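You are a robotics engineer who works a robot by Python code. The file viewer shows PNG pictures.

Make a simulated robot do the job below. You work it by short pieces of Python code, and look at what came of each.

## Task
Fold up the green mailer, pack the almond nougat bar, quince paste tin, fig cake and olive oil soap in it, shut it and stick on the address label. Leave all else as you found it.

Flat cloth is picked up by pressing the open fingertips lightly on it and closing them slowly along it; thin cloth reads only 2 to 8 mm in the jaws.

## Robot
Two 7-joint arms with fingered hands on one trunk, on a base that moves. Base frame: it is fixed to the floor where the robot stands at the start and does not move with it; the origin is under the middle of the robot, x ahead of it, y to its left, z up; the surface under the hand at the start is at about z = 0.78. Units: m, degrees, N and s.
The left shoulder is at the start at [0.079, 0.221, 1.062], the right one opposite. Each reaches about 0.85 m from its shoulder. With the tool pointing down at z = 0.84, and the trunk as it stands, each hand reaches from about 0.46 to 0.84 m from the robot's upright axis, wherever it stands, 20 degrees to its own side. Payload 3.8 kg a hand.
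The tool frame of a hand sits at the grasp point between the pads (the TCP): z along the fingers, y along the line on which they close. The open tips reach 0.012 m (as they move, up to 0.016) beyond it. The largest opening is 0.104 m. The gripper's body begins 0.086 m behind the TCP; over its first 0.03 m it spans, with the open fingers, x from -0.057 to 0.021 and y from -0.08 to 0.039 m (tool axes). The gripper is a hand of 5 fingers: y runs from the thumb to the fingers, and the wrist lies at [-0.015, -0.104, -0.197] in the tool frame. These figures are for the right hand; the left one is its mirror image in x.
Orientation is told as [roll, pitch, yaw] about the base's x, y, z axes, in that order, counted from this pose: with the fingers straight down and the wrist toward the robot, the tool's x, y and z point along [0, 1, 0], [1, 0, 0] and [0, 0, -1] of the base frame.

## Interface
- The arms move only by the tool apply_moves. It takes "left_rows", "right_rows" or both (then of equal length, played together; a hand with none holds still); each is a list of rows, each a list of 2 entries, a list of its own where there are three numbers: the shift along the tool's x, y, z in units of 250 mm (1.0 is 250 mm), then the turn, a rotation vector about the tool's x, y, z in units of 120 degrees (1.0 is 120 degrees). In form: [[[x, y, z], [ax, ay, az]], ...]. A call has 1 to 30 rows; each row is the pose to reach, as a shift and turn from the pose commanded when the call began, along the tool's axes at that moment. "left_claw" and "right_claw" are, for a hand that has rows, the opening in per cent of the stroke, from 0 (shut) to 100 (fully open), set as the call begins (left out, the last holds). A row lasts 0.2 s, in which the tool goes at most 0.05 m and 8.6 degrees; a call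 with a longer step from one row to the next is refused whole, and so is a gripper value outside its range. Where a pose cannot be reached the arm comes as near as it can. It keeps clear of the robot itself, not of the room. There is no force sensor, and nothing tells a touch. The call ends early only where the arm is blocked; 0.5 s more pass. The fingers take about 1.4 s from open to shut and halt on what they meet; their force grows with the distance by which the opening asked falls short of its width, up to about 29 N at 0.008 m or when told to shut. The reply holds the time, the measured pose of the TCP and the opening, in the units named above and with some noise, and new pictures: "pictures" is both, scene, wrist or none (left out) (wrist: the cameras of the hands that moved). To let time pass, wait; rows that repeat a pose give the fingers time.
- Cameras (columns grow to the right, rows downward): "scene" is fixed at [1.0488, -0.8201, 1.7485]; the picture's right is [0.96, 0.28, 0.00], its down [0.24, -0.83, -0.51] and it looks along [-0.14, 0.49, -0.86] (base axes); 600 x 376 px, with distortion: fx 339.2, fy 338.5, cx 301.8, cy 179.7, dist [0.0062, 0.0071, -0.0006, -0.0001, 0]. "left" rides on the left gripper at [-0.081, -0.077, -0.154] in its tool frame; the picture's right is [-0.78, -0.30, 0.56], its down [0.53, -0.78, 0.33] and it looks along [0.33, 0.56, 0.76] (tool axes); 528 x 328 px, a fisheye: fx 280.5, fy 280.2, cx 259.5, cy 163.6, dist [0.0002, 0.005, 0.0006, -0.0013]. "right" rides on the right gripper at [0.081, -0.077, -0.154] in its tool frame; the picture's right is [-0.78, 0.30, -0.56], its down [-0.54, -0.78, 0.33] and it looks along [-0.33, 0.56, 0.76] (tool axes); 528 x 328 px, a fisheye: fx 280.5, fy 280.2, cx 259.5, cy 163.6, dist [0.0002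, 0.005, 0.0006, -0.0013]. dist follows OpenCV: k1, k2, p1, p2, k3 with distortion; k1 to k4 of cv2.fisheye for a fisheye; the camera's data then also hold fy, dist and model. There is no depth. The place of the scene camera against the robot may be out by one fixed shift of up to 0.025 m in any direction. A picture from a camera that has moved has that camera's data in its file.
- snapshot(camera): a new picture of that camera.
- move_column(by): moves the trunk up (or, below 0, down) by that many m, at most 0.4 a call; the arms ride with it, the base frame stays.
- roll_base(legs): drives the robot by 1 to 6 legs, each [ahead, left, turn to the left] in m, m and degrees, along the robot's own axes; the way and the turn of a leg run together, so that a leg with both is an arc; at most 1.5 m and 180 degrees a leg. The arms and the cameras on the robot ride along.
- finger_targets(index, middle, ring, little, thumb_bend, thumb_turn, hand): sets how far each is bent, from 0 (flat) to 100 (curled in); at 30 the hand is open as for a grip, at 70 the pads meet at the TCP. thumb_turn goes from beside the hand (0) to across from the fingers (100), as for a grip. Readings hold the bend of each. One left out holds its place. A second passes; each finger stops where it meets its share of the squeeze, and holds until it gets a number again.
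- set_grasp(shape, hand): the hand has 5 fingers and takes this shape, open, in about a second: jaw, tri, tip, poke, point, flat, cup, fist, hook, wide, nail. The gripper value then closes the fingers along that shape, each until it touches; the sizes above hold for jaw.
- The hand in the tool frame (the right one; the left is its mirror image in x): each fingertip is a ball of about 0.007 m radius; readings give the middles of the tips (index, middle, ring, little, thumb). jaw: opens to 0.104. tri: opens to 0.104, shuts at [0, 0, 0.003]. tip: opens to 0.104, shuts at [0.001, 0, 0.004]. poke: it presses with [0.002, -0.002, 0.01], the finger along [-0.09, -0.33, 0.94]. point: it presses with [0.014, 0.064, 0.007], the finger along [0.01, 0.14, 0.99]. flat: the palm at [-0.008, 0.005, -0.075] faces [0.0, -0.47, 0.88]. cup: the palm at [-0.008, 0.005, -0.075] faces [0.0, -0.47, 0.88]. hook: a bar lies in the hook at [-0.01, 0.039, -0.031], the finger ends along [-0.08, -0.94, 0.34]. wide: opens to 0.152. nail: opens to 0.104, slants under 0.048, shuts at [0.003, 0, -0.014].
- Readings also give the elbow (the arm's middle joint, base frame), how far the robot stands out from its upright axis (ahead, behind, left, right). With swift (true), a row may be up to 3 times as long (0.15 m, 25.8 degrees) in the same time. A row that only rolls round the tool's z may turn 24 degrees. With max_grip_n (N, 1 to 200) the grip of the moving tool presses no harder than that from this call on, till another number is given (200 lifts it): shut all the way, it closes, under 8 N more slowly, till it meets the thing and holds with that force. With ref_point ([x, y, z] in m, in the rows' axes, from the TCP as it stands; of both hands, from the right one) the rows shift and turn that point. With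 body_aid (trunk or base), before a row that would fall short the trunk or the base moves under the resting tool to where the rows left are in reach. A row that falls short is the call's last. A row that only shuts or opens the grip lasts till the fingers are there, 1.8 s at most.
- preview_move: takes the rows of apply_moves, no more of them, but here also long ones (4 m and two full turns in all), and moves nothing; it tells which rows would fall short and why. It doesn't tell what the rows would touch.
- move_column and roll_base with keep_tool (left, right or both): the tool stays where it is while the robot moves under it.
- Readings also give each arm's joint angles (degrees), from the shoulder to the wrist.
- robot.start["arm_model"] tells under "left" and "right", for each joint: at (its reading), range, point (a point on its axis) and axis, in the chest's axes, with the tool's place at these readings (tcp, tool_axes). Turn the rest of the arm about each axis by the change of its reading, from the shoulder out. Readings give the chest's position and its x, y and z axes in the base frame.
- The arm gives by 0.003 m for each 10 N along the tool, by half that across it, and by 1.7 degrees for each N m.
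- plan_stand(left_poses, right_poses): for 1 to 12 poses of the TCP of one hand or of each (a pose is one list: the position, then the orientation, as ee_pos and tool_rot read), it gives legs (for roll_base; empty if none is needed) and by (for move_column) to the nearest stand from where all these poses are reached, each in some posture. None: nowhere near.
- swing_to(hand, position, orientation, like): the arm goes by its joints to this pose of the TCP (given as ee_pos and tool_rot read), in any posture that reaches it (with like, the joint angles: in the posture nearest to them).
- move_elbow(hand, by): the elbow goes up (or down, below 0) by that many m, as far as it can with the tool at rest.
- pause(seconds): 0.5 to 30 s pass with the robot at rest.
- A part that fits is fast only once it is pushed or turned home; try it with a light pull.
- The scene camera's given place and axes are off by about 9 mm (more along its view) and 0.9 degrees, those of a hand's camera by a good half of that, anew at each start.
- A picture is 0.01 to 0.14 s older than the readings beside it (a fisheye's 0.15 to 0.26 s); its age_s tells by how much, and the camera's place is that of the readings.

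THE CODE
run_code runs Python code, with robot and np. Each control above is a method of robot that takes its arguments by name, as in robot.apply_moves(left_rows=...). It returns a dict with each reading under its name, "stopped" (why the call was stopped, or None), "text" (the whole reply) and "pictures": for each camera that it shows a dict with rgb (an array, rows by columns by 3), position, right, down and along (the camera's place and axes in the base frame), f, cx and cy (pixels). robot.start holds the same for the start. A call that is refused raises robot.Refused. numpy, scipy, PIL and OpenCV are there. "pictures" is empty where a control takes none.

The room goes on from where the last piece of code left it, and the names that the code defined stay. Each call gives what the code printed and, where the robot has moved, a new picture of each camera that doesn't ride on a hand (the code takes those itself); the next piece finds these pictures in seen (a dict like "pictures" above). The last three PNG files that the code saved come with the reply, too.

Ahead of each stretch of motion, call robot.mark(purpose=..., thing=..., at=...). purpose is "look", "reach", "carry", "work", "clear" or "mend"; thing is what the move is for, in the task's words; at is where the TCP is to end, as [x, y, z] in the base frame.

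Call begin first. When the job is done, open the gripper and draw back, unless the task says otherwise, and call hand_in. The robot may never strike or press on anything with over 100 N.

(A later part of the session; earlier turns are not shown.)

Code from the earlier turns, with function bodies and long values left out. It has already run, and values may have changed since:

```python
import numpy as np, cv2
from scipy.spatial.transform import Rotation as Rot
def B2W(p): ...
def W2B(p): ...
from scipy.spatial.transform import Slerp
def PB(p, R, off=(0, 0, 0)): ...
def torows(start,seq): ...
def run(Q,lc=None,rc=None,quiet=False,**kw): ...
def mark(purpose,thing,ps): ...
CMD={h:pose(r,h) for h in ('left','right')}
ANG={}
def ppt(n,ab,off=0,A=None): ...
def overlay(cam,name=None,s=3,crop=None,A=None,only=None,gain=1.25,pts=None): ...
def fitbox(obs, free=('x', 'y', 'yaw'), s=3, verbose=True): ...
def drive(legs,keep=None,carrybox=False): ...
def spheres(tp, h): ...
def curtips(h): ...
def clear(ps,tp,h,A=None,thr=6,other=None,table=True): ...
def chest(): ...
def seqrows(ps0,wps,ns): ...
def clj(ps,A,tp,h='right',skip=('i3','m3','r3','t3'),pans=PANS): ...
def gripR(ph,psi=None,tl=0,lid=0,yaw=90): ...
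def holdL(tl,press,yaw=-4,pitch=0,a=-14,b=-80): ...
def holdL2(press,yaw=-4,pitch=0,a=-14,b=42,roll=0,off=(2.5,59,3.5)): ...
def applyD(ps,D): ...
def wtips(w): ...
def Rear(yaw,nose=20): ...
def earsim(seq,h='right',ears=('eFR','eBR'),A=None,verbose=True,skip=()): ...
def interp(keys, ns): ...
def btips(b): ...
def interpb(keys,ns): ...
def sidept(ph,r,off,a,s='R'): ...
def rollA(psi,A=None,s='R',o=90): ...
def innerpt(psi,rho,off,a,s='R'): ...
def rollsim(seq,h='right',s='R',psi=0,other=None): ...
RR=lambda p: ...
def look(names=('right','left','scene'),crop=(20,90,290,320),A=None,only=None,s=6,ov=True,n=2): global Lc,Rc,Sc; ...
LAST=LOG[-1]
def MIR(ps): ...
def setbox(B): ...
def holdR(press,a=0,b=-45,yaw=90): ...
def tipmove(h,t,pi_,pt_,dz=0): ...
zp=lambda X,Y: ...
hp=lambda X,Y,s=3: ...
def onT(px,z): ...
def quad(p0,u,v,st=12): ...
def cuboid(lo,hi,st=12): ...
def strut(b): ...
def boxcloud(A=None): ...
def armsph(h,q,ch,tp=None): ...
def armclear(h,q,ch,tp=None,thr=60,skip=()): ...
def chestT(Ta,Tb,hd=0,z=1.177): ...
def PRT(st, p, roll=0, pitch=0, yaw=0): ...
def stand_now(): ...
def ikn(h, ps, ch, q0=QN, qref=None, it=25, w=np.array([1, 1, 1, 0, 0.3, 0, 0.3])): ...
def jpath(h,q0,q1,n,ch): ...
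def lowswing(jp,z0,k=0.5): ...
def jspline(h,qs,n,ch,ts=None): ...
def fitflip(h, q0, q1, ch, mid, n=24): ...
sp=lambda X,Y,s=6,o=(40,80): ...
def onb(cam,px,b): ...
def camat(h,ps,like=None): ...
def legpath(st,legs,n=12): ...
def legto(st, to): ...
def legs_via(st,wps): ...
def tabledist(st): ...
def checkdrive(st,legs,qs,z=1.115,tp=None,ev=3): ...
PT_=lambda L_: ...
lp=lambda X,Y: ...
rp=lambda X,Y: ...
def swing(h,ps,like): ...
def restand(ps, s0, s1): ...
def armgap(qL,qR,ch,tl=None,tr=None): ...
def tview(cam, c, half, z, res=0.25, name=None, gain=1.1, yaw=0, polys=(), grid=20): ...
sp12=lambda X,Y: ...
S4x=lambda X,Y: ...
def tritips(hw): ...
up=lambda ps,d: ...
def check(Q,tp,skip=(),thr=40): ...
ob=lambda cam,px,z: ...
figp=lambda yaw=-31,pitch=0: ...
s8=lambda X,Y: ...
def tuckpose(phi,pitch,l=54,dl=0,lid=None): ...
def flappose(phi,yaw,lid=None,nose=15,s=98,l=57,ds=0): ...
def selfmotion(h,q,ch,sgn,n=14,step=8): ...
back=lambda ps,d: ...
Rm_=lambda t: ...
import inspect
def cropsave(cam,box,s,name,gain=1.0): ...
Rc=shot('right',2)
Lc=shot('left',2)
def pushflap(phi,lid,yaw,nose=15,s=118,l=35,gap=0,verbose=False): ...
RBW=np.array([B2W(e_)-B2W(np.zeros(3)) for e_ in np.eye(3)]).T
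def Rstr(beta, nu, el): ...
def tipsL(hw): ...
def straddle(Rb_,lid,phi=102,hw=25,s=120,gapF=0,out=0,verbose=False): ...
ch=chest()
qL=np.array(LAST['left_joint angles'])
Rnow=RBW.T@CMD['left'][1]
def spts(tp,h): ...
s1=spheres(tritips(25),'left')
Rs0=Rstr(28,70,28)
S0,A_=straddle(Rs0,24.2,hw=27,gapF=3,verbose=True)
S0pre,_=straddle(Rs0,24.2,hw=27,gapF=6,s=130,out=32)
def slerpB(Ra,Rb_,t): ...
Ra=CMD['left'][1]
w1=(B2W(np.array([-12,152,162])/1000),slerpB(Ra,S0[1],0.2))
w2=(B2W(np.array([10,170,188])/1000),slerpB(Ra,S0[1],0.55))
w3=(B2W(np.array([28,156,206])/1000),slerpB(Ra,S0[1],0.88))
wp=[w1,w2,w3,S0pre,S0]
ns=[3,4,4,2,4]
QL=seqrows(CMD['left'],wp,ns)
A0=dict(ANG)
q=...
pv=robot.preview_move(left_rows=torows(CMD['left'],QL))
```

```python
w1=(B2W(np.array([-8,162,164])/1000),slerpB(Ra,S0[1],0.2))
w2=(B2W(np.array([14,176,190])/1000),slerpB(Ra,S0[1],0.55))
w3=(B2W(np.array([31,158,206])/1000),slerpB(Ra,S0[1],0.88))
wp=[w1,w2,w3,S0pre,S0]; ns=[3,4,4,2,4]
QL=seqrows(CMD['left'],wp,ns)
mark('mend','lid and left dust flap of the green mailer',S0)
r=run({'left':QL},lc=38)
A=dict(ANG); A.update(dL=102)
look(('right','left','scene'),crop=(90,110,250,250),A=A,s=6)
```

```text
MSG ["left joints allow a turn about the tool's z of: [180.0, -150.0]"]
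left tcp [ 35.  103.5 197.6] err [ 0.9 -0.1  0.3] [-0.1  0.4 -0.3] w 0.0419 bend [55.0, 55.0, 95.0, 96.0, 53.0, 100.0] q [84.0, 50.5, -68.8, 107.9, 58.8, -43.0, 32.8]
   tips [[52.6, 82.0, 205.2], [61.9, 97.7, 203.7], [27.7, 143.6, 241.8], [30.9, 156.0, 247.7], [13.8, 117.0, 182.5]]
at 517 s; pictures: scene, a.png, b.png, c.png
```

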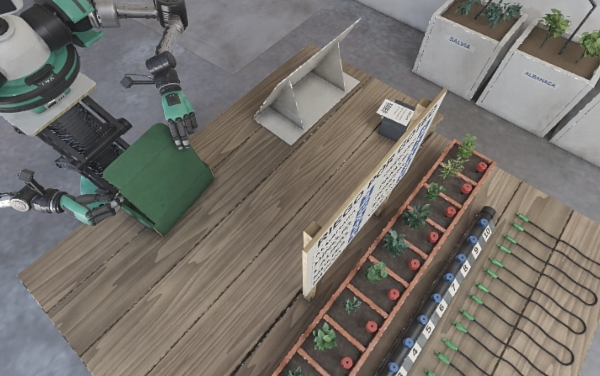

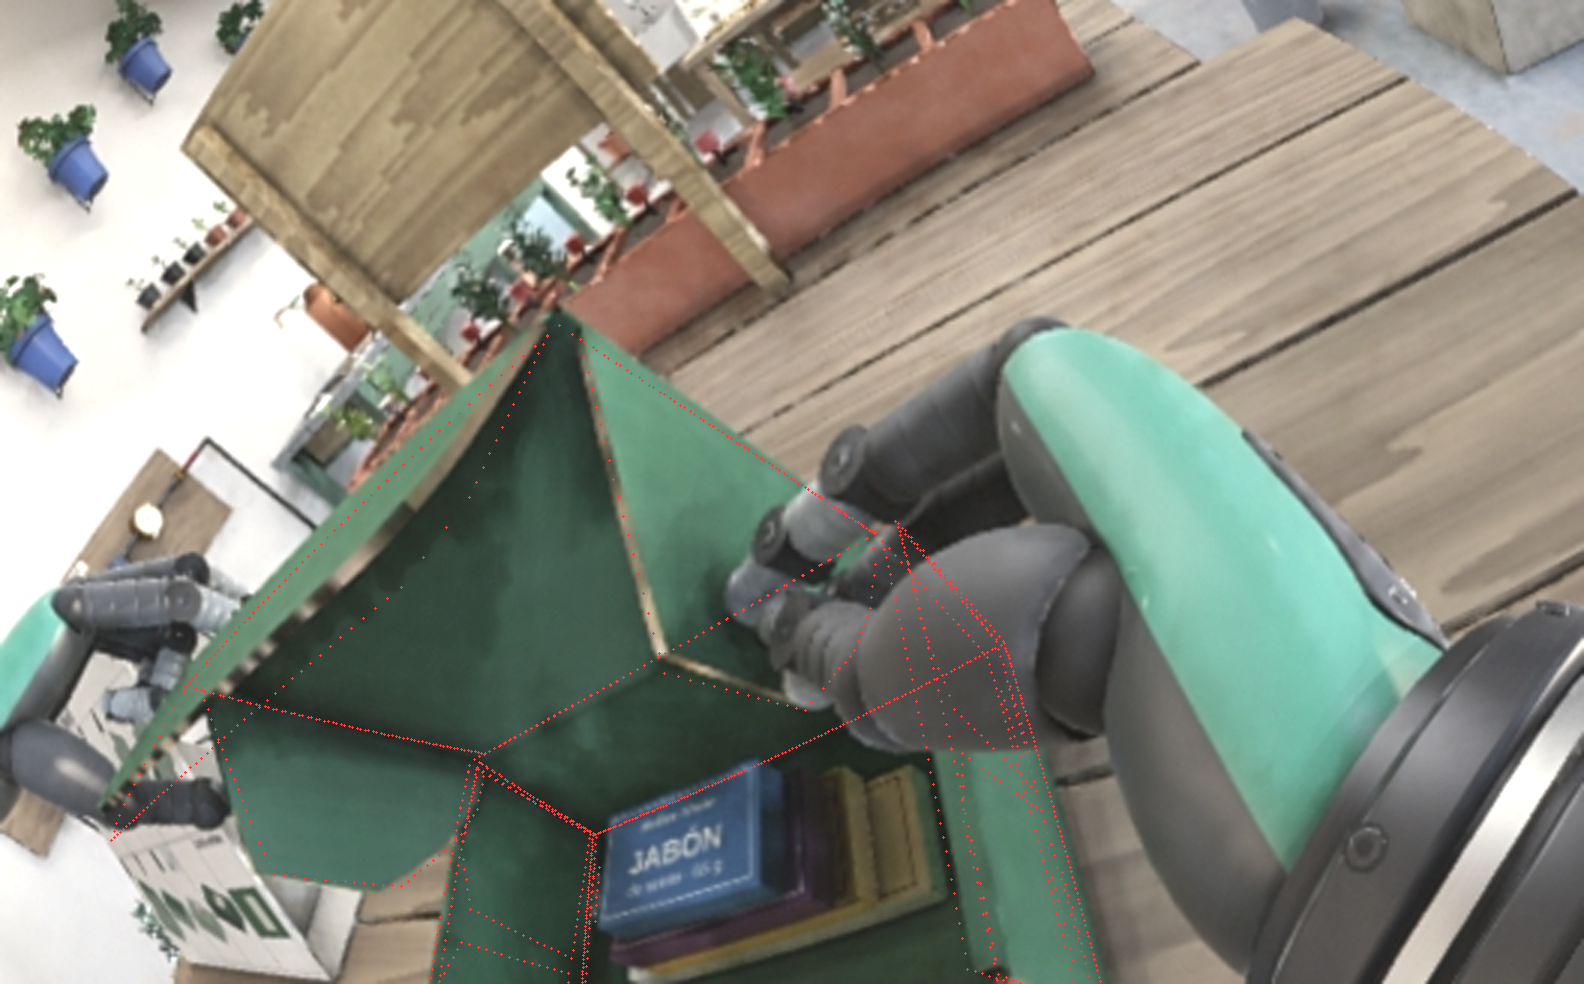

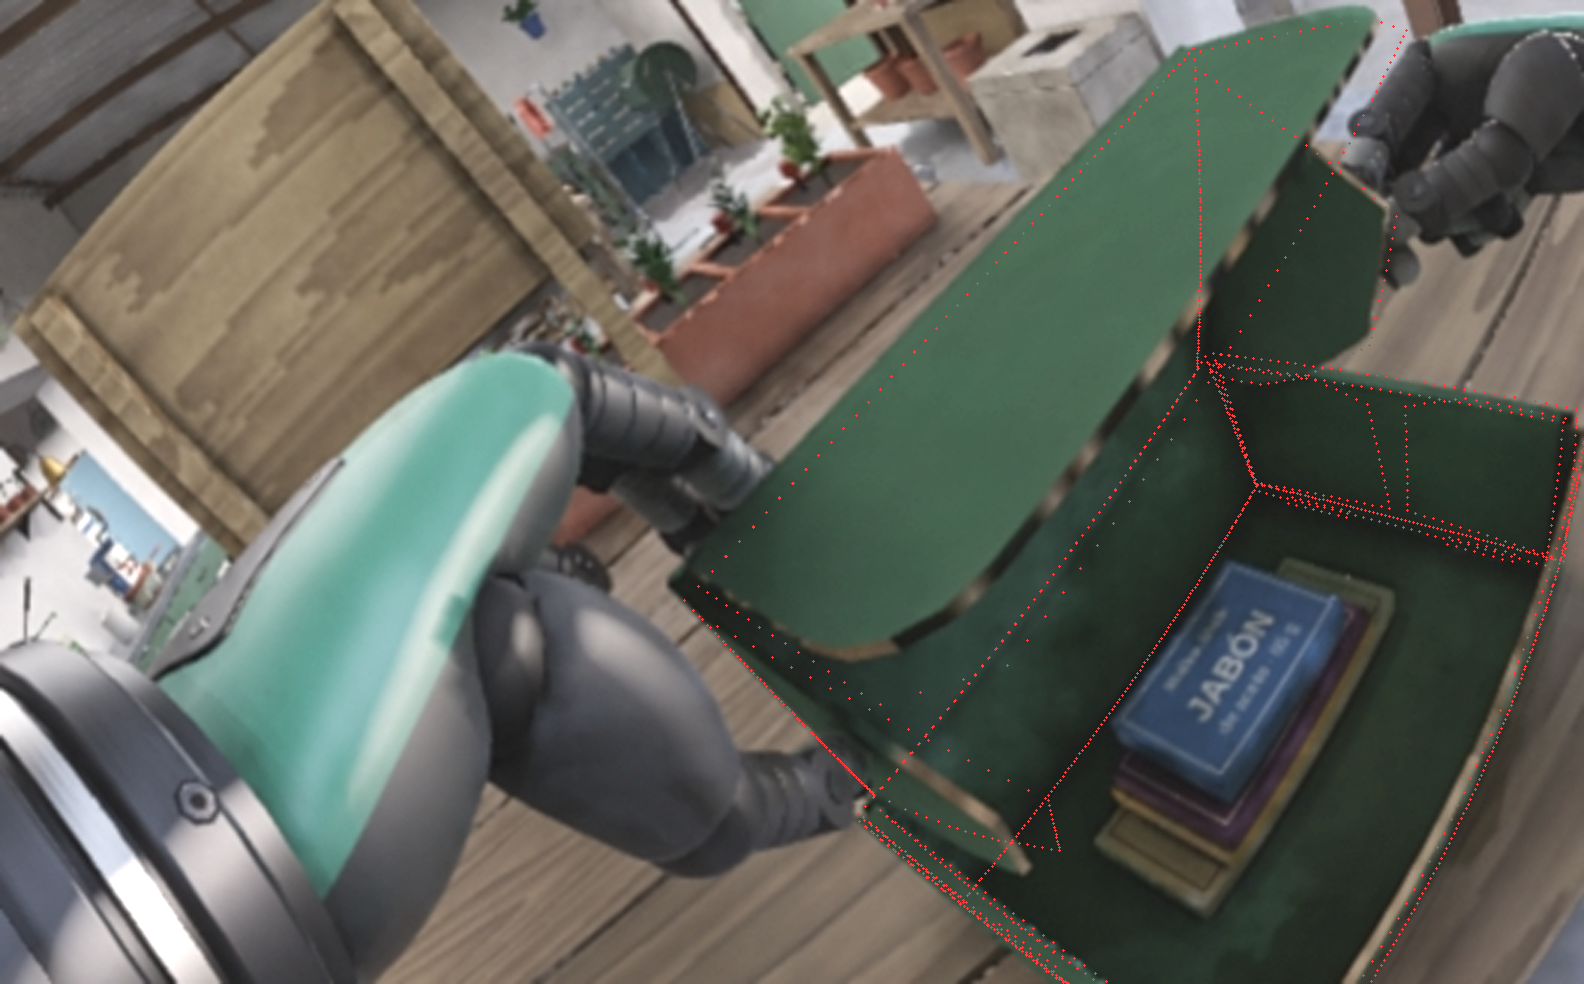

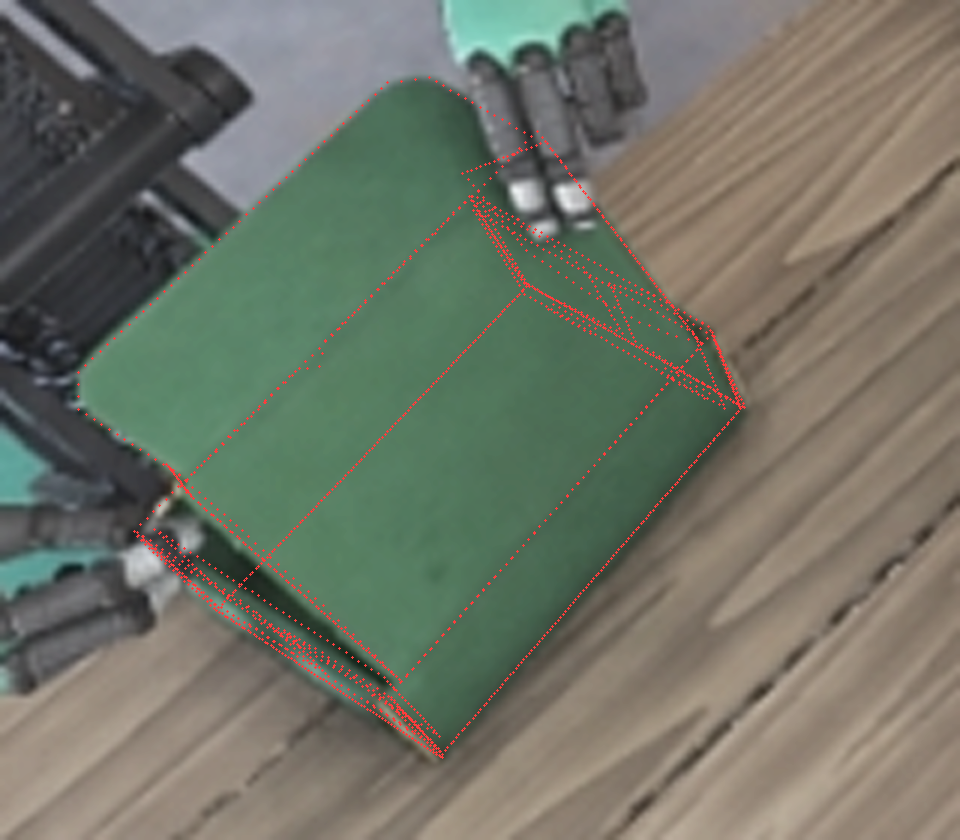

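```python
TS=(np.array(LAST['right_fingertips'])*1000)[[0,1,4]]; print(np.round(TS,1))
ps_,A_=pushflap(100,24,64,s=97,l=66,verbose=True); print(np.round(W2B(ps_[0])*1000,1), np.round(W2B(CMD['right'][0])*1000,1))
LP=[];RP=[]
q=np.array(LAST['left_joint angles']); qr=np.array(LAST['right_joint angles'])
for ld_,el_,s_,l_,yw_ in ((30,31,100,62,63),(37,34,103,57,61),(44,37,106,52,59),(52,41,110,47,57)):
    pl_,A_=straddle(Rstr(28,70,el_),ld_,phi=103,hw=28,verbose=True)
    pr_,_=pushflap(102,ld_,yw_,s=s_,l=l_,gap=1,verbose=True)
    A_.update(dR=102)
    res=ikn('left',pl_,ch,q,q,it=40); q=np.array(res[2]); res2=ikn('right',pr_,ch,qr,qr,it=40); qr=np.array(res2[2])
    print(ld_,np.round(W2B(pl_[0])*1000),res,clear(pl_,tritips(28),'left',A_,thr=8))
    print(ld_,np.round(W2B(pr_[0])*1000),res2,clear(pr_,tritips(6),'right',A_,thr=8))
    LP.append(pl_);RP.append(pr_)
```

```text
[[ 7.4  7.9  4.3]
 [-9.5 -4.7 -0.5]
 [ 0.3  4.6  0.2]]
   tips s,l,d [[100.5, 59.6, -0.0], [91.7, 78.4, 5.9], [97.0, 66.0, 5.0]]
[ -16.7 -112.   152.2] [ -14.9 -116.7  155.1]
    fingers s,b,gap [(123, 79, 0), (118, 94, 8)] thumb s,l,z 117 35 173
   tips s,l,d [[102.7, 55.4, 1.0], [96.0, 74.9, 7.5], [100.0, 62.0, 6.2]]
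30 [ 20. 101. 190.] (0, 0, [82, 53, -70, 113, 50, -41, 39]) {'i3-lid': 0, 't3-dL': 0}
30 [ -21. -112.  146.] (0, 0, [11, 54, -15, 124, 26, -23, 108]) {'i3-dR': 0, 'm3-dR': 6, 't3-dR': -1}
    fingers s,b,gap [(122, 79, 0), (116, 94, 8)] thumb s,l,z 118 36 164
   tips s,l,d [[104.7, 49.9, 1.0], [100.6, 70.3, 7.1], [103.0, 57.0, 6.0]]
37 [  7. 101. 181.] (0, 0, [80, 55, -71, 117, 42, -39, 44]) {'i3-lid': 0, 'm3-lid': 8, 't3-dL': 0}
37 [ -25. -112.  138.] (0, 0, [8, 52, -14, 125, 20, -25, 111]) {'i3-dR': 0, 'm3-dR': 6, 't3-dR': -1}
    fingers s,b,gap [(120, 79, 0), (114, 94, 7)] thumb s,l,z 120 36 152
   tips s,l,d [[106.6, 44.7, 1.0], [105.2, 65.5, 6.7], [106.0, 52.0, 5.9]]
44 [ -4. 101. 171.] (0, 0, [77, 57, -72, 121, 33, -37, 50]) {'i3-lid': 0, 'm3-lid': 7, 't3-dL': 0}
44 [ -29. -113.  131.] (0, 0, [6, 50, -13, 126, 15, -26, 114]) {'i3-dR': 0, 'm3-dR': 6, 't3-dR': -2}
    fingers s,b,gap [(118, 79, 0), (111, 94, 7)] thumb s,l,z 122 36 138
   tips s,l,d [[109.4, 39.6, 1.0], [111.0, 60.5, 6.2], [110.0, 47.0, 5.7]]
52 [-14. 101. 158.] (0, 0, [73, 59, -73, 124, 21, -35, 56]) {'i3-lid': 0, 'm3-lid': 7, 't3-dL': 0}
52 [ -34. -114.  121.] (0, 0, [3, 48, -12, 127, 9, -27, 116]) {'i3-dR': -1, 'm3-dR': 6, 't3-dR': -2}
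at 517 s; pictures: none, as the robot has not moved
```

```python
RP=[pushflap(102,ld_,yw_,s=s_,l=l_,gap=4.2)[0] for ld_,s_,l_,yw_ in ((30,100,62,63),(37,103,57,61),(44,106,52,59),(52,110,47,57))]
ns=[2,2,2,2]
Q={'right':seqrows(CMD['right'],RP,ns),'left':seqrows(CMD['left'],LP,ns)}
mark('work','lid of the green mailer',LP[-1])
r=run(Q)
A=dict(ANG); A.update(dL=100,dR=100,lid=52)
look(('right','left','scene'),crop=(90,110,250,250),A=A,s=6)
```

```text
MSG ["left joints allow a turn about the tool's z of: [20.0, -130.0]", "right joints allow a turn about the tool's z of: [130.0, -340.0]"]
right tcp [ -33.7 -116.1  121.1] err [1.  0.9 0.4] [-0.2 -0.3  0. ] w 0.0001 bend [69.0, 74.0, 100.0, 100.0, 70.0, 100.0] q [2.1, 42.9, -9.4, 127.0, 14.8, -27.8, 106.7]
   tips [[-22.7, -115.2, 127.3], [-38.1, -116.0, 112.2], [-73.9, -172.8, 114.6], [-78.8, -178.2, 103.3], [-28.6, -118.3, 121.5]]
left tcp [-15.5 102.9 158.9] err [-1.2  1.6  1.3] [ 0.1  0.1 -0.1] w 0.0367 bend [54.0, 56.0, 96.0, 97.0, 57.0, 100.0] q [67.0, 58.2, -65.3, 124.3, 23.3, -36.2, 50.9]
   tips [[0.7, 81.4, 170.2], [9.9, 97.8, 170.5], [-33.0, 144.5, 202.1], [-31.0, 155.5, 206.6], [-29.5, 114.9, 140.9]]
at 519 s; pictures: scene, a.png, b.png, c.png
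```

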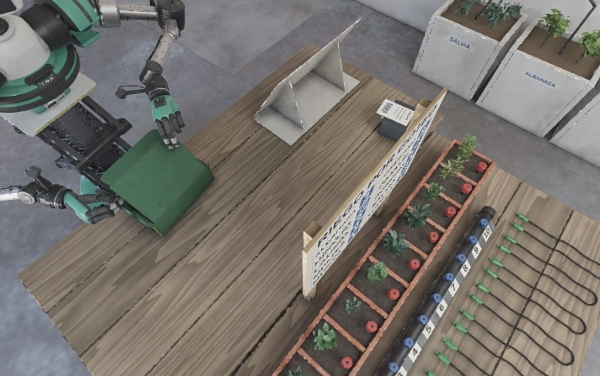

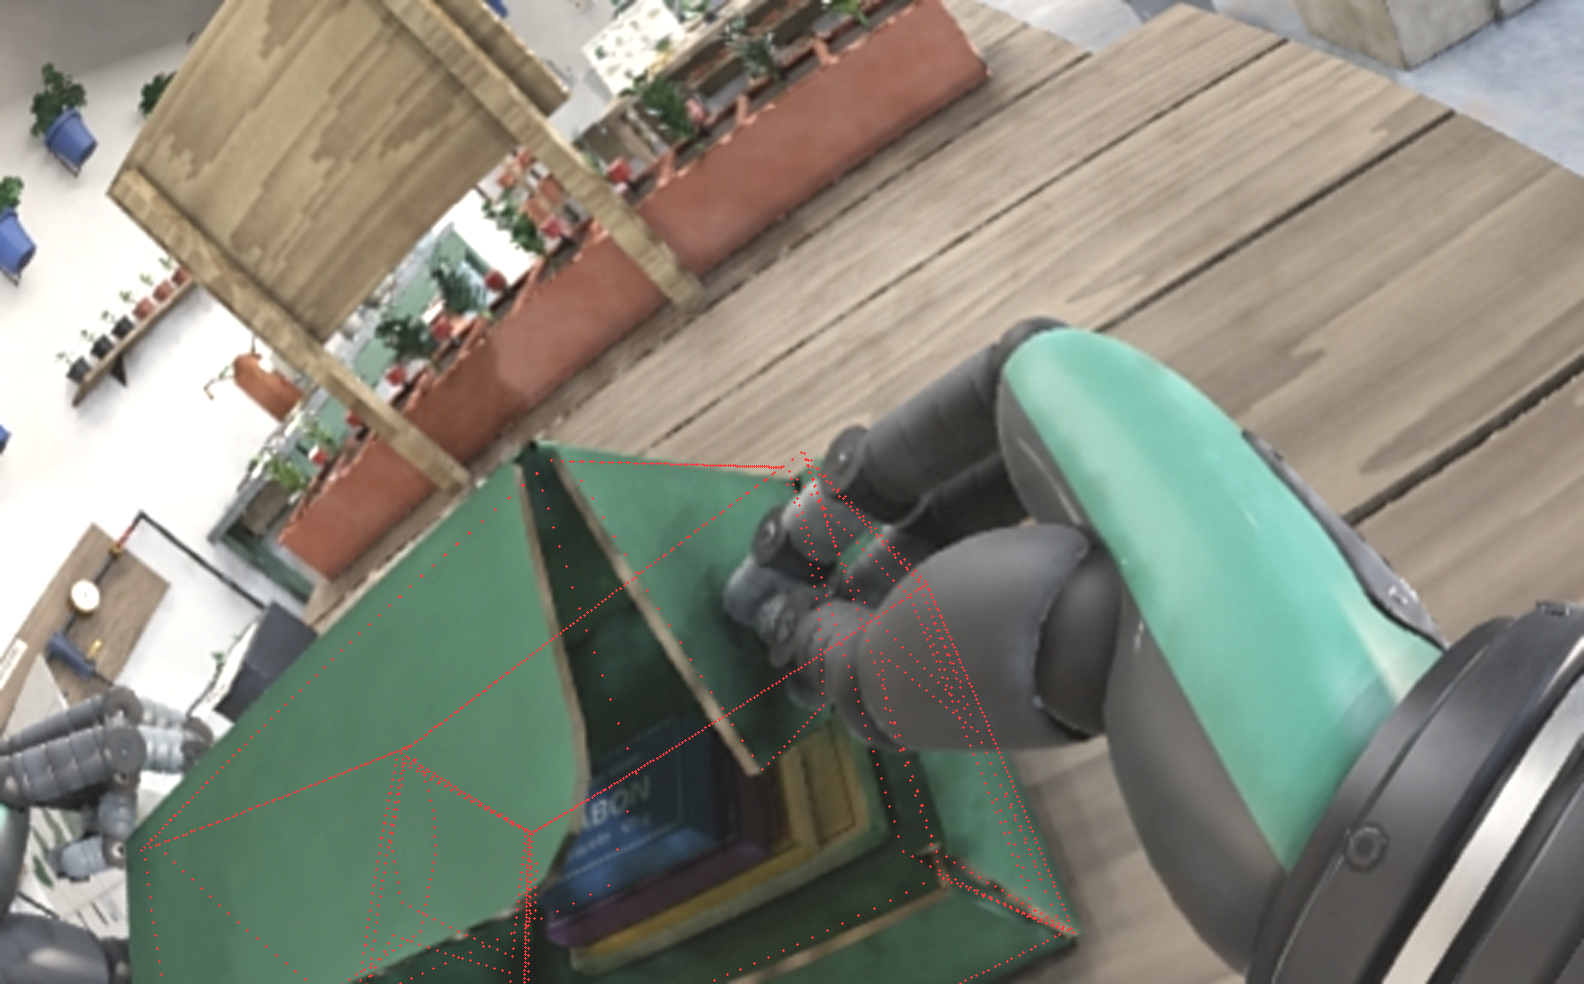

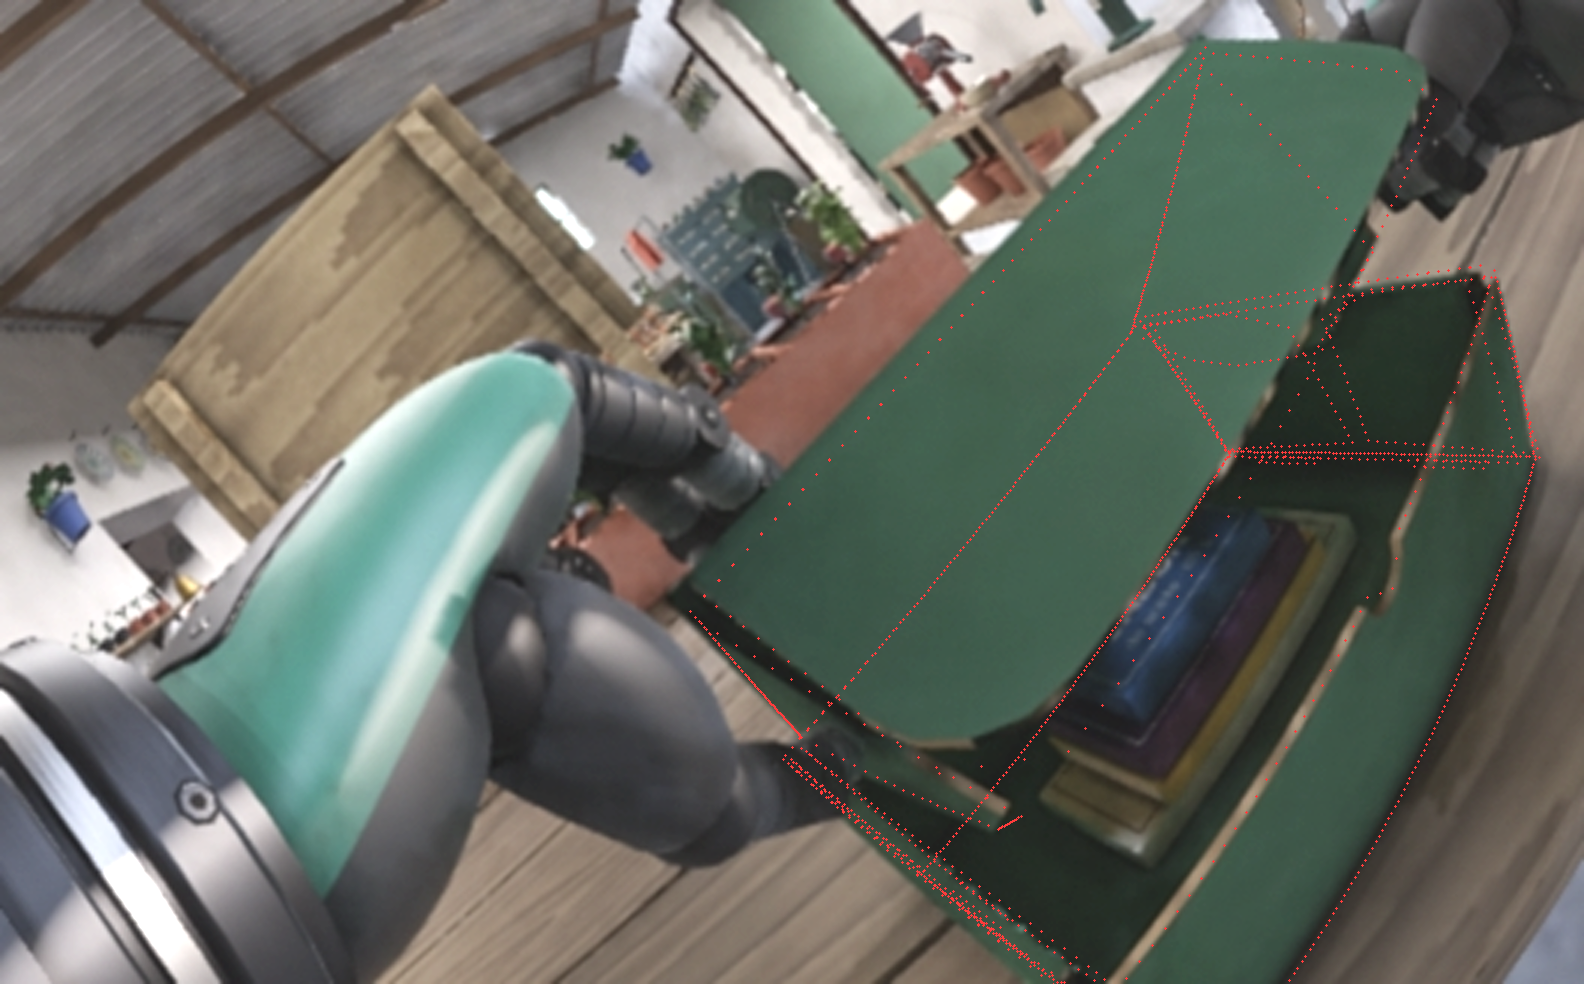

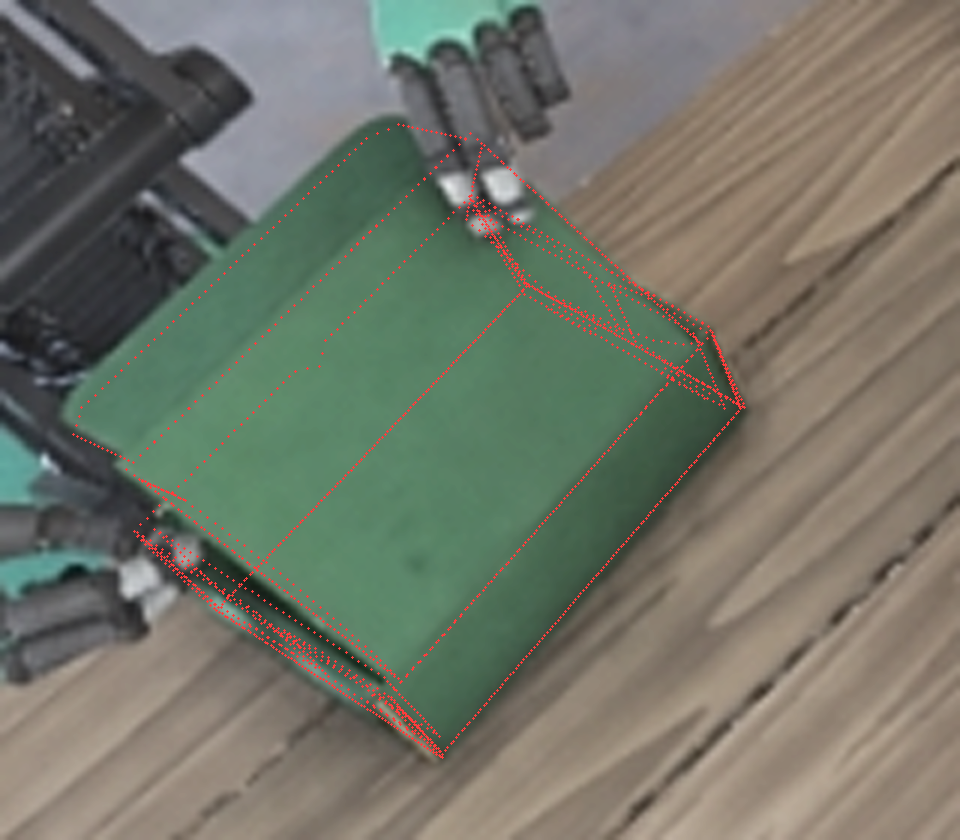

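```python
ANG.update(dL=98,dR=100,lid=50)
obs=[(Rc,'lid',(317,-112),(535,445)),(Rc,'lid',(163,-112),(797,484)),(Rc,'dR',(286,-187),(755,770)),(Lc,'lid',(317,112),(675,598)),(Lc,'lid',(317,-112),(1190,44)),(Lc,'dL',(286,187),(1004,807)),
     (Lc,'F',(-163,-121),(1490,281)),(Rc,'F',(-163,-121),(950,885)),(Lc,'F',(-163,11),(1360,610)),(Lc,'tuck',(394,95),(975,745))]
fitbox(obs,free=('lid','B','dR','dL','tuck','F'))
print(ANG)
overlay(Rc,'a.png',5,(0,100,380,328),ANG,None,1.4)
overlay(Lc,'b.png',4,(200,0,528,328),ANG,None,1.6)
for ab_ in ((317,0),(394,0)): print(np.round(ppt('tuck',ab_,0),1))
print(np.round(ppt('F',(-163,50),0),1),np.round(ppt('B',(163,50),0),1))
```

```text
{'lid': 49.6, 'B': 87.0, 'dR': 99.0, 'dL': 99.4, 'tuck': 71.3, 'F': 85.2} res px [1.1, -1.1, -5.1, -5.4, -0.4, -3.8, -0.5, -0.7, 0.9, -1.2, 1.1, 0.5, 1.7, -3.8, -3.3, -2.7, 3.1, -4.0, 24.7, -0.4]
{'F': np.float64(85.152314115157), 'rx': 0, 'ry': 0, 'tz': 0, 'B': np.float64(87.01735161293654), 'lid': np.float64(49.649073766193396), 'oR': 90, 'oL': 90, 'eFR': 90, 'eBR': 90, 'dR': np.float64(98.99059631460682), 'tilt': 0, 'dL': np.float64(99.42750721383605), 'sR': 90.0, 'iR': 90.0, 'eBL': 89, 'eFL': 89, 'sL': 90.0, 'iL': 90.0, 'tuck': np.float64(71.30864947475833)}
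[-28.2   0.  190.9]
[-96.2   0.  154.7]
[-86.6  50.   85. ] [83.8 50.  85.2]
at 519 s; pictures: a.png, b.png
```

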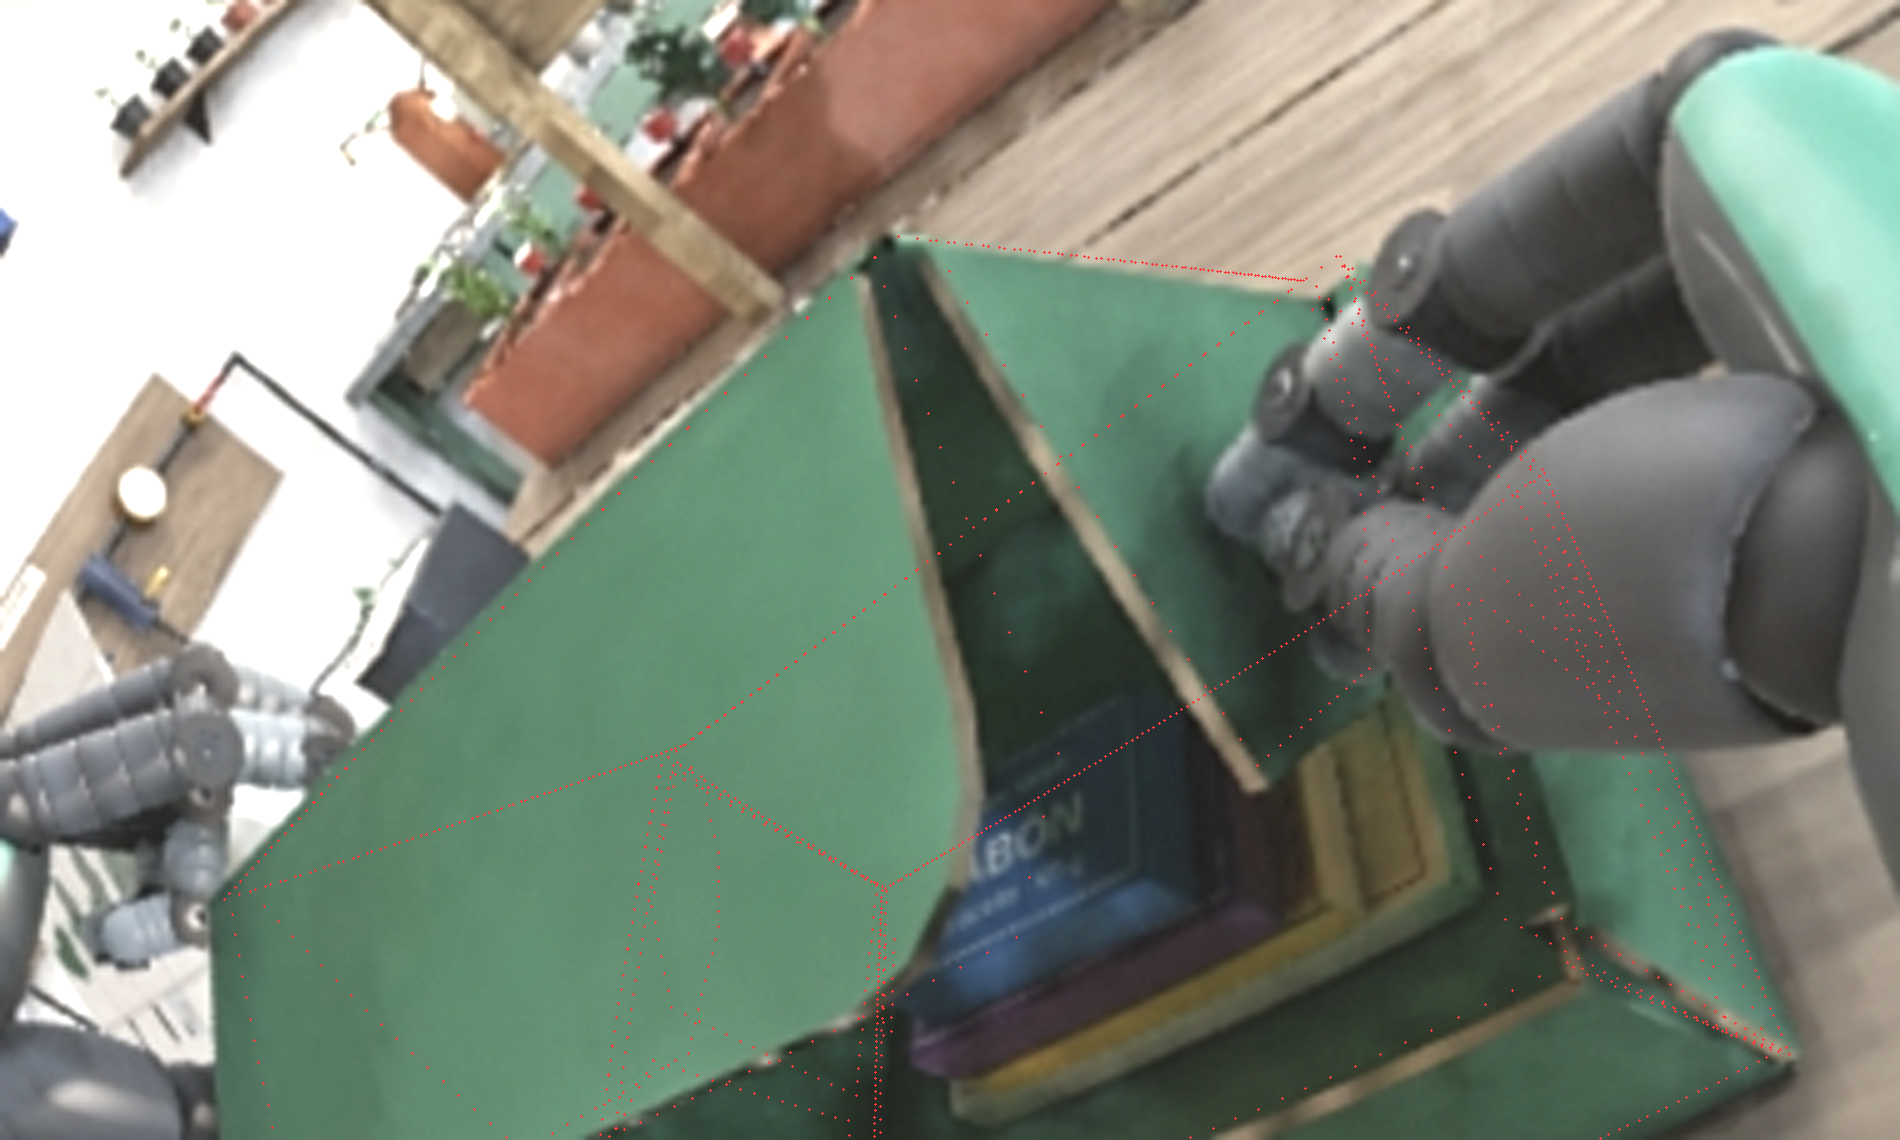

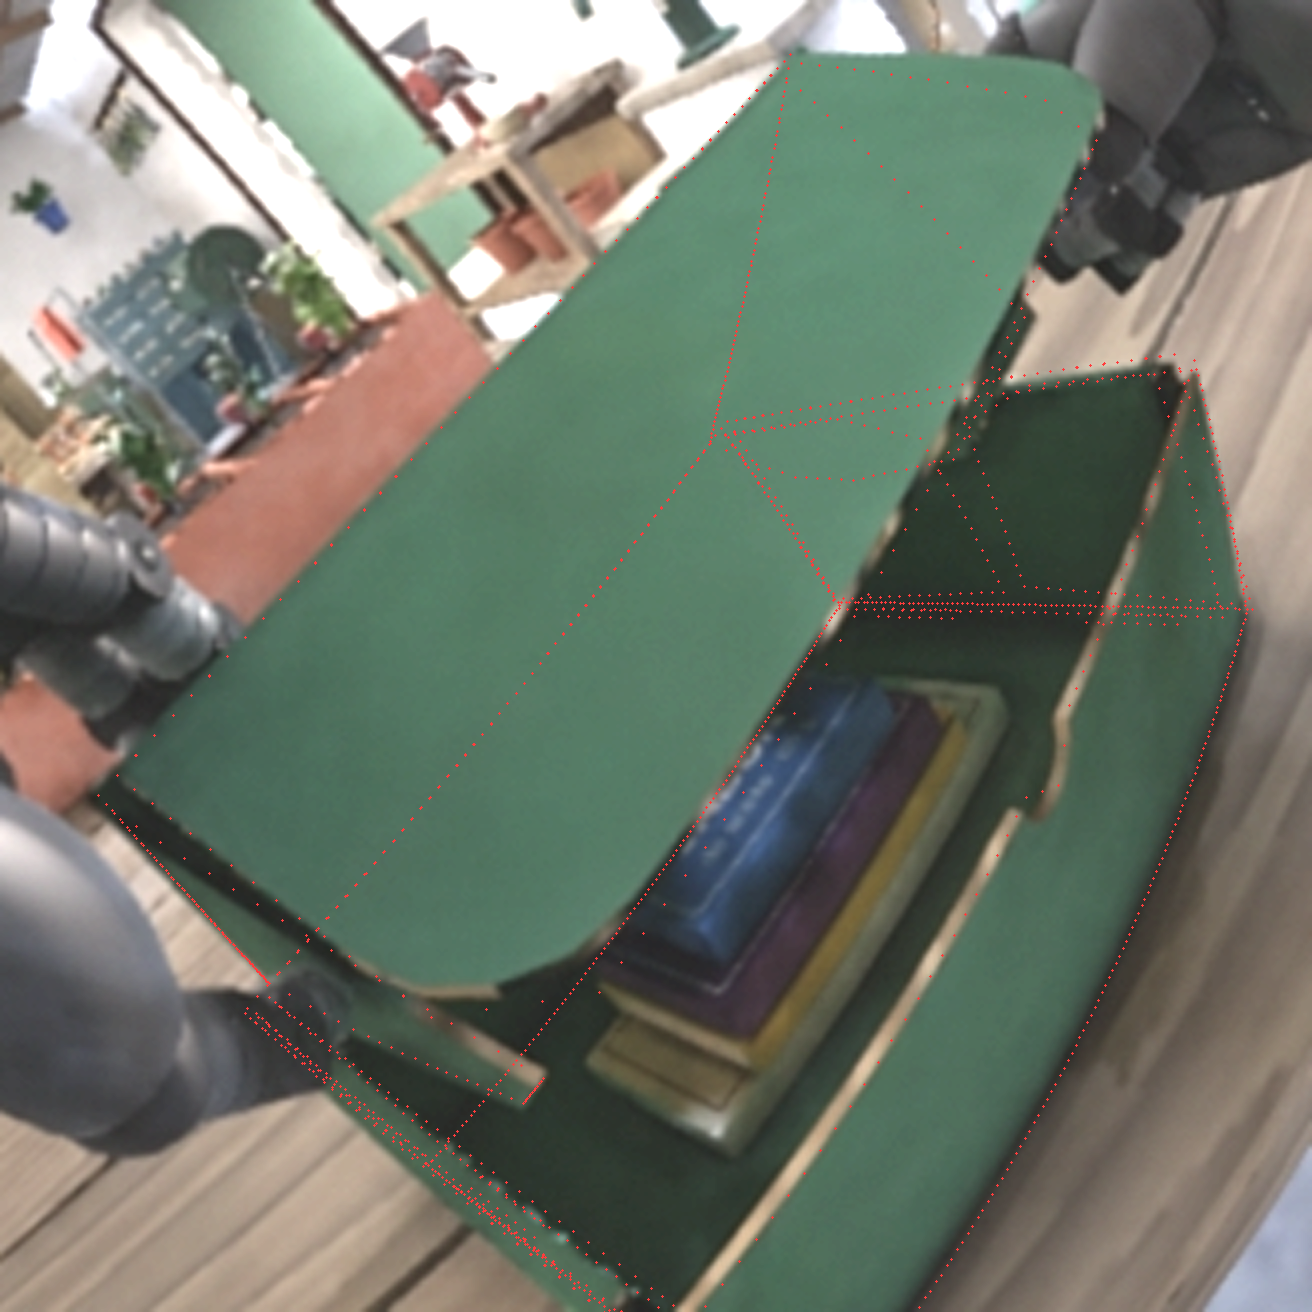

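```python
ANG.update(tuck=63)
HWP=10
def tuckpush(psi,lid,yaw,nose,l=55,b=-20,gap=0,verbose=False,A0=None):
    A=dict(ANG if A0 is None else A0); A.update(tuck=psi,lid=lid)
    p0=ppt('tuck',(317+l,b),0,A); n_=ppt('tuck',(317+l,b),1,A)-p0; el=ppt('tuck',(318+l,b),0,A)-p0
    if n_[0]>0: n_=-n_
    Rw=Rear(yaw,nose); Rb_=RBW.T@Rw
    tb=tritips(HWP)[[0,1,4]]@Rb_.T
    d_=tb@n_; ref=(tb[0]+tb[1])/2
    tcp=p0-ref+n_*(8.5+gap+ref@n_-d_.min())
    if verbose: print('   tips l,d,z',np.round([[l+(tcp+t_-p0)@el,(tcp+t_-p0)@n_-8.5,(tcp+t_)[2]] for t_ in tb],1).tolist(),'tip',np.round(ppt('tuck',(394,0),0,A),1))
    return PB(tcp,Rw),A
def handgap(psR,tR,psL,tL):
    a_,na=spheres(tR,'right'); b_,nb=spheres(tL,'left')
    A_=a_[:,:3]@psR[1].T+psR[0]*1000; B_=b_[:,:3]@psL[1].T+psL[0]*1000
    D_=np.linalg.norm(A_[:,None]-B_[None],axis=2)-a_[:,3][:,None]-b_[:,3][None]
    i,j=np.unravel_index(D_.argmin(),D_.shape); return round(D_[i,j]),na[i],nb[j]
ch=chest(); qr0=np.array(LAST['right_joint angles'])
for yw_,no_,b_ in ((30,15,-20),(30,30,-20),(40,15,-20),(30,15,-50)):
    print('yaw,nose,b',yw_,no_,b_); qr=qr0
    for psi_,ld_,l_,el_ in ((63,54,55,42),(80,56,55,43),(102,60,55,45),(103,66,50,47),(100,72,36,49)):
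        pr_,A_=tuckpush(psi_,ld_,yw_,no_,l=l_,b=b_,verbose=(yw_,no_,b_)==(30,15,-20))
        pl_,_=straddle(Rstr(28,70,el_),ld_,phi=103,hw=28)
        res=ikn('right',pr_,ch,qr,qr,it=60); qr=np.array(res[2])
        print('  ',psi_,ld_,np.round(W2B(pr_[0])*1000),res,handgap(pr_,tritips(HWP),pl_,tritips(28)),clear(pr_,tritips(HWP),'right',A_,thr=5))
```

```text
yaw,nose,b 30 15 -20
   tips l,d,z [[49.8, 13.8, 182.1], [60.2, -0.0, 165.3], [64.6, 11.0, 173.6]] tip [-106.2    0.   150.7]
   63 54 [-101.  -14.  175.] (0, 0, [10, 17, -44, 140, -49, -76, 128]) (103, np.str_('wrist'), np.str_('cam')) {'m2-tuck': -1, 'm3-tuck': -1}
   tips l,d,z [[47.8, 9.6, 158.4], [62.2, 0.0, 141.6], [62.8, 11.9, 149.9]] tip [-95.5   0.  125.3]
   80 56 [-97. -14. 151.] (0, 0, [8, 18, -44, 137, -50, -72, 132]) (105, np.str_('wrist'), np.str_('cam')) {'m2-tuck': -3, 'm3-tuck': -3}
   tips l,d,z [[46.5, 2.4, 129.5], [63.5, 0.0, 112.7], [58.9, 10.9, 121.0]] tip [-72.9   0.   97.1]
   102 60 [-83. -14. 122.] (0, 0, [7, 19, -43, 132, -51, -68, 136]) (99, np.str_('cam'), np.str_('cam')) {'i2-tuck': 4, 'i3-tuck': 2, 'm2-tuck': -4, 'm3-tuck': -4}
   tips l,d,z [[41.4, 0.3, 117.0], [58.6, 0.0, 100.2], [52.7, 10.3, 108.5]] tip [-72.    0.   80.3]
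   103 66 [-83. -14. 110.] (0, 0, [6, 19, -43, 131, -52, -67, 138]) (99, np.str_('t3'), np.str_('i3')) {'i2-tuck': 1, 'i3-tuck': 0, 'm2-tuck': -5, 'm3-tuck': -5}
   tips l,d,z [[27.4, -0.0, 115.1], [44.6, 0.6, 98.3], [38.2, 10.6, 106.5]] tip [-74.6   0.   64.7]
   100 72 [-84. -14. 108.] (0, 0, [6, 19, -43, 131, -53, -67, 139]) (95, np.str_('t3'), np.str_('i3')) {'i2-tuck': 1, 'i3-tuck': 0, 'm2-tuck': -4, 'm3-tuck': -4}
yaw,nose,b 30 30 -20
   63 54 [-100.  -13.  174.] (0, 0, [21, 13, -45, 140, -37, -95, 113]) (91, np.str_('wrist'), np.str_('cam')) {'m2-tuck': 0, 'm3-tuck': 0}
   80 56 [-96. -13. 151.] (0, 0, [18, 15, -45, 138, -38, -91, 116]) (90, np.str_('wrist'), np.str_('cam')) {'m2-tuck': -2, 'm3-tuck': -2}
   102 60 [-82. -13. 123.] (0, 0, [17, 16, -44, 134, -38, -86, 119]) (85, np.str_('wrist'), np.str_('cam')) {'i2-tuck': 1, 'i3-tuck': 0, 'm2-tuck': -2, 'm3-tuck': -2}
   103 66 [-84. -13. 111.] (0, 0, [15, 17, -44, 133, -39, -84, 121]) (83, np.str_('wrist'), np.str_('cam')) {'i2-tuck': 0, 'i3-tuck': 0, 'm2-tuck': -1, 'm3-tuck': -1}
   100 72 [-86. -13. 109.] (0, 0, [15, 17, -44, 133, -39, -84, 121]) (82, np.str_('wrist'), np.str_('cam')) {'i2-tuck': 0, 'i3-tuck': 0, 'm2-tuck': 0, 'm3-tuck': 0}
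yaw,nose,b 40 15 -20
   63 54 [-102.  -15.  175.] (12, 2, [7, 22, -38, 141, -39, -65, 126]) (112, np.str_('t3'), np.str_('i1')) {'m2-tuck': -3, 'r1-tuck': 4, 'm3-tuck': -3, 'r2-tuck': 5}
   80 56 [-98. -15. 151.] (0, 0, [5, 24, -37, 141, -37, -62, 128]) (113, np.str_('i3'), np.str_('i3')) {'m2-tuck': -5, 'm3-tuck': -5}
   102 60 [-84. -15. 122.] (0, 0, [4, 24, -36, 136, -39, -57, 131]) (105, np.str_('i3'), np.str_('i3')) {'i2-tuck': 1, 'i3-tuck': 1, 'm2-tuck': -7, 'm3-tuck': -7}
   103 66 [-84. -15. 110.] (0, 0, [3, 24, -36, 134, -41, -55, 133]) (102, np.str_('t3'), np.str_('i3')) {'i2-tuck': -2, 'i3-tuck': -2, 'm2-tuck': -8, 'm3-tuck': -8}
   100 72 [-85. -15. 108.] (0, 0, [2, 24, -36, 134, -41, -55, 133]) (98, np.str_('t3'), np.str_('i3')) {'i2-tuck': -3, 'i3-tuck': -3, 'm2-tuck': -8, 'm3-tuck': -8}
yaw,nose,b 30 15 -50
   63 54 [-101.  -44.  175.] (9, 2, [9, 22, -41, 141, -47, -74, 131]) (131, np.str_('wrist'), np.str_('cam')) {'m2-tuck': -1, 'm3-tuck': -1}
   80 56 [-97. -44. 151.] (0, 0, [6, 25, -40, 141, -46, -71, 134]) (132, np.str_('t3'), np.str_('i3')) {'m2-tuck': -3, 'm3-tuck': -3}
   102 60 [-83. -44. 122.] (0, 0, [6, 25, -39, 135, -47, -67, 138]) (124, np.str_('t3'), np.str_('i3')) {'i2-tuck': 4, 'i3-tuck': 2, 'm2-tuck': -4, 'm3-tuck': -4}
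   103 66 [-83. -44. 110.] (0, 0, [5, 25, -39, 134, -49, -66, 140]) (122, np.str_('t3'), np.str_('i3')) {'i2-tuck': 1, 'i3-tuck': 0, 'm2-tuck': -5, 'm3-tuck': -5}
   100 72 [-84. -44. 108.] (0, 0, [4, 25, -39, 134, -49, -65, 141]) (119, np.str_('t3'), np.str_('i3')) {'i2-tuck': 1, 'i3-tuck': 0, 'm2-tuck': -4, 'm3-tuck': -4}
at 519 s; pictures: none, as the robot has not moved
```

```python
tR=np.array(LAST['right_fingertips'])*1000
for dx_ in (0,20,40,60,90):
    ps_=(CMD['right'][0]-RBW[:,0]*dx_/1000,CMD['right'][1])
    print(dx_,clear(ps_,tR,'right',ANG,thr=12))
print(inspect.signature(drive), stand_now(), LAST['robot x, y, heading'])
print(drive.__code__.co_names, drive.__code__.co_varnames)
```

```text
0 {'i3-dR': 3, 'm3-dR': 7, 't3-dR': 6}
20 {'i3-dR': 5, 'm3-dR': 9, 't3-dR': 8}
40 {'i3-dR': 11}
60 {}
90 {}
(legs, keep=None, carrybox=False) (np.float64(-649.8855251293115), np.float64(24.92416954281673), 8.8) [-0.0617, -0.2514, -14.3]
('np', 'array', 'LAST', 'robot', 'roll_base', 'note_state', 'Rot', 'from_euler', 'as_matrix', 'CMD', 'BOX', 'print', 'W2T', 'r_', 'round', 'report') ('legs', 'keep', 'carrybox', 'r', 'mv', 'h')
at 519 s; pictures: none, as the robot has not moved
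```

```python
mark('clear','right dust flap of the green mailer',(CMD['right'][0]-RBW[:,0]*0.09,CMD['right'][1]))
r=drive([[-0.09,0,0]],keep='left')
print(LAST['stopped'])
look(('right','left','scene'),crop=(90,110,250,250),A=ANG,s=6)
```

```text
base [ -0.1501  -0.2304 -14.2   ] T [-739.   10.    2.] None
left tcp [-16.5 104.3 157. ] err [-2.2  3.  -0.6] [ 0.   0.2 -0.2] w 0.0367 bend [54.0, 56.0, 96.0, 97.0, 57.0, 100.0] q [75.8, 48.2, -70.4, 103.2, 35.1, -28.4, 39.4]
   tips [[-1.3, 82.8, 168.9], [7.9, 99.2, 169.1], [-35.0, 145.8, 200.9], [-32.9, 156.8, 205.4], [-32.3, 116.3, 139.8]]
right tcp [-125.7 -113.7  122.5] err [-0.5  3.7  1.8] [-0.2 -0.1 -0.1] w 0.0001 bend [69.0, 74.0, 100.0, 100.0, 70.0, 100.0] q [2.1, 42.8, -9.6, 126.8, 14.8, -27.6, 106.6]
   tips [[-115.0, -113.0, 128.3], [-130.4, -113.7, 113.2], [-166.0, -170.6, 115.6], [-171.0, -176.1, 104.3], [-120.9, -116.1, 122.5]]
None
at 522 s; pictures: scene, a.png, b.png, c.png
```

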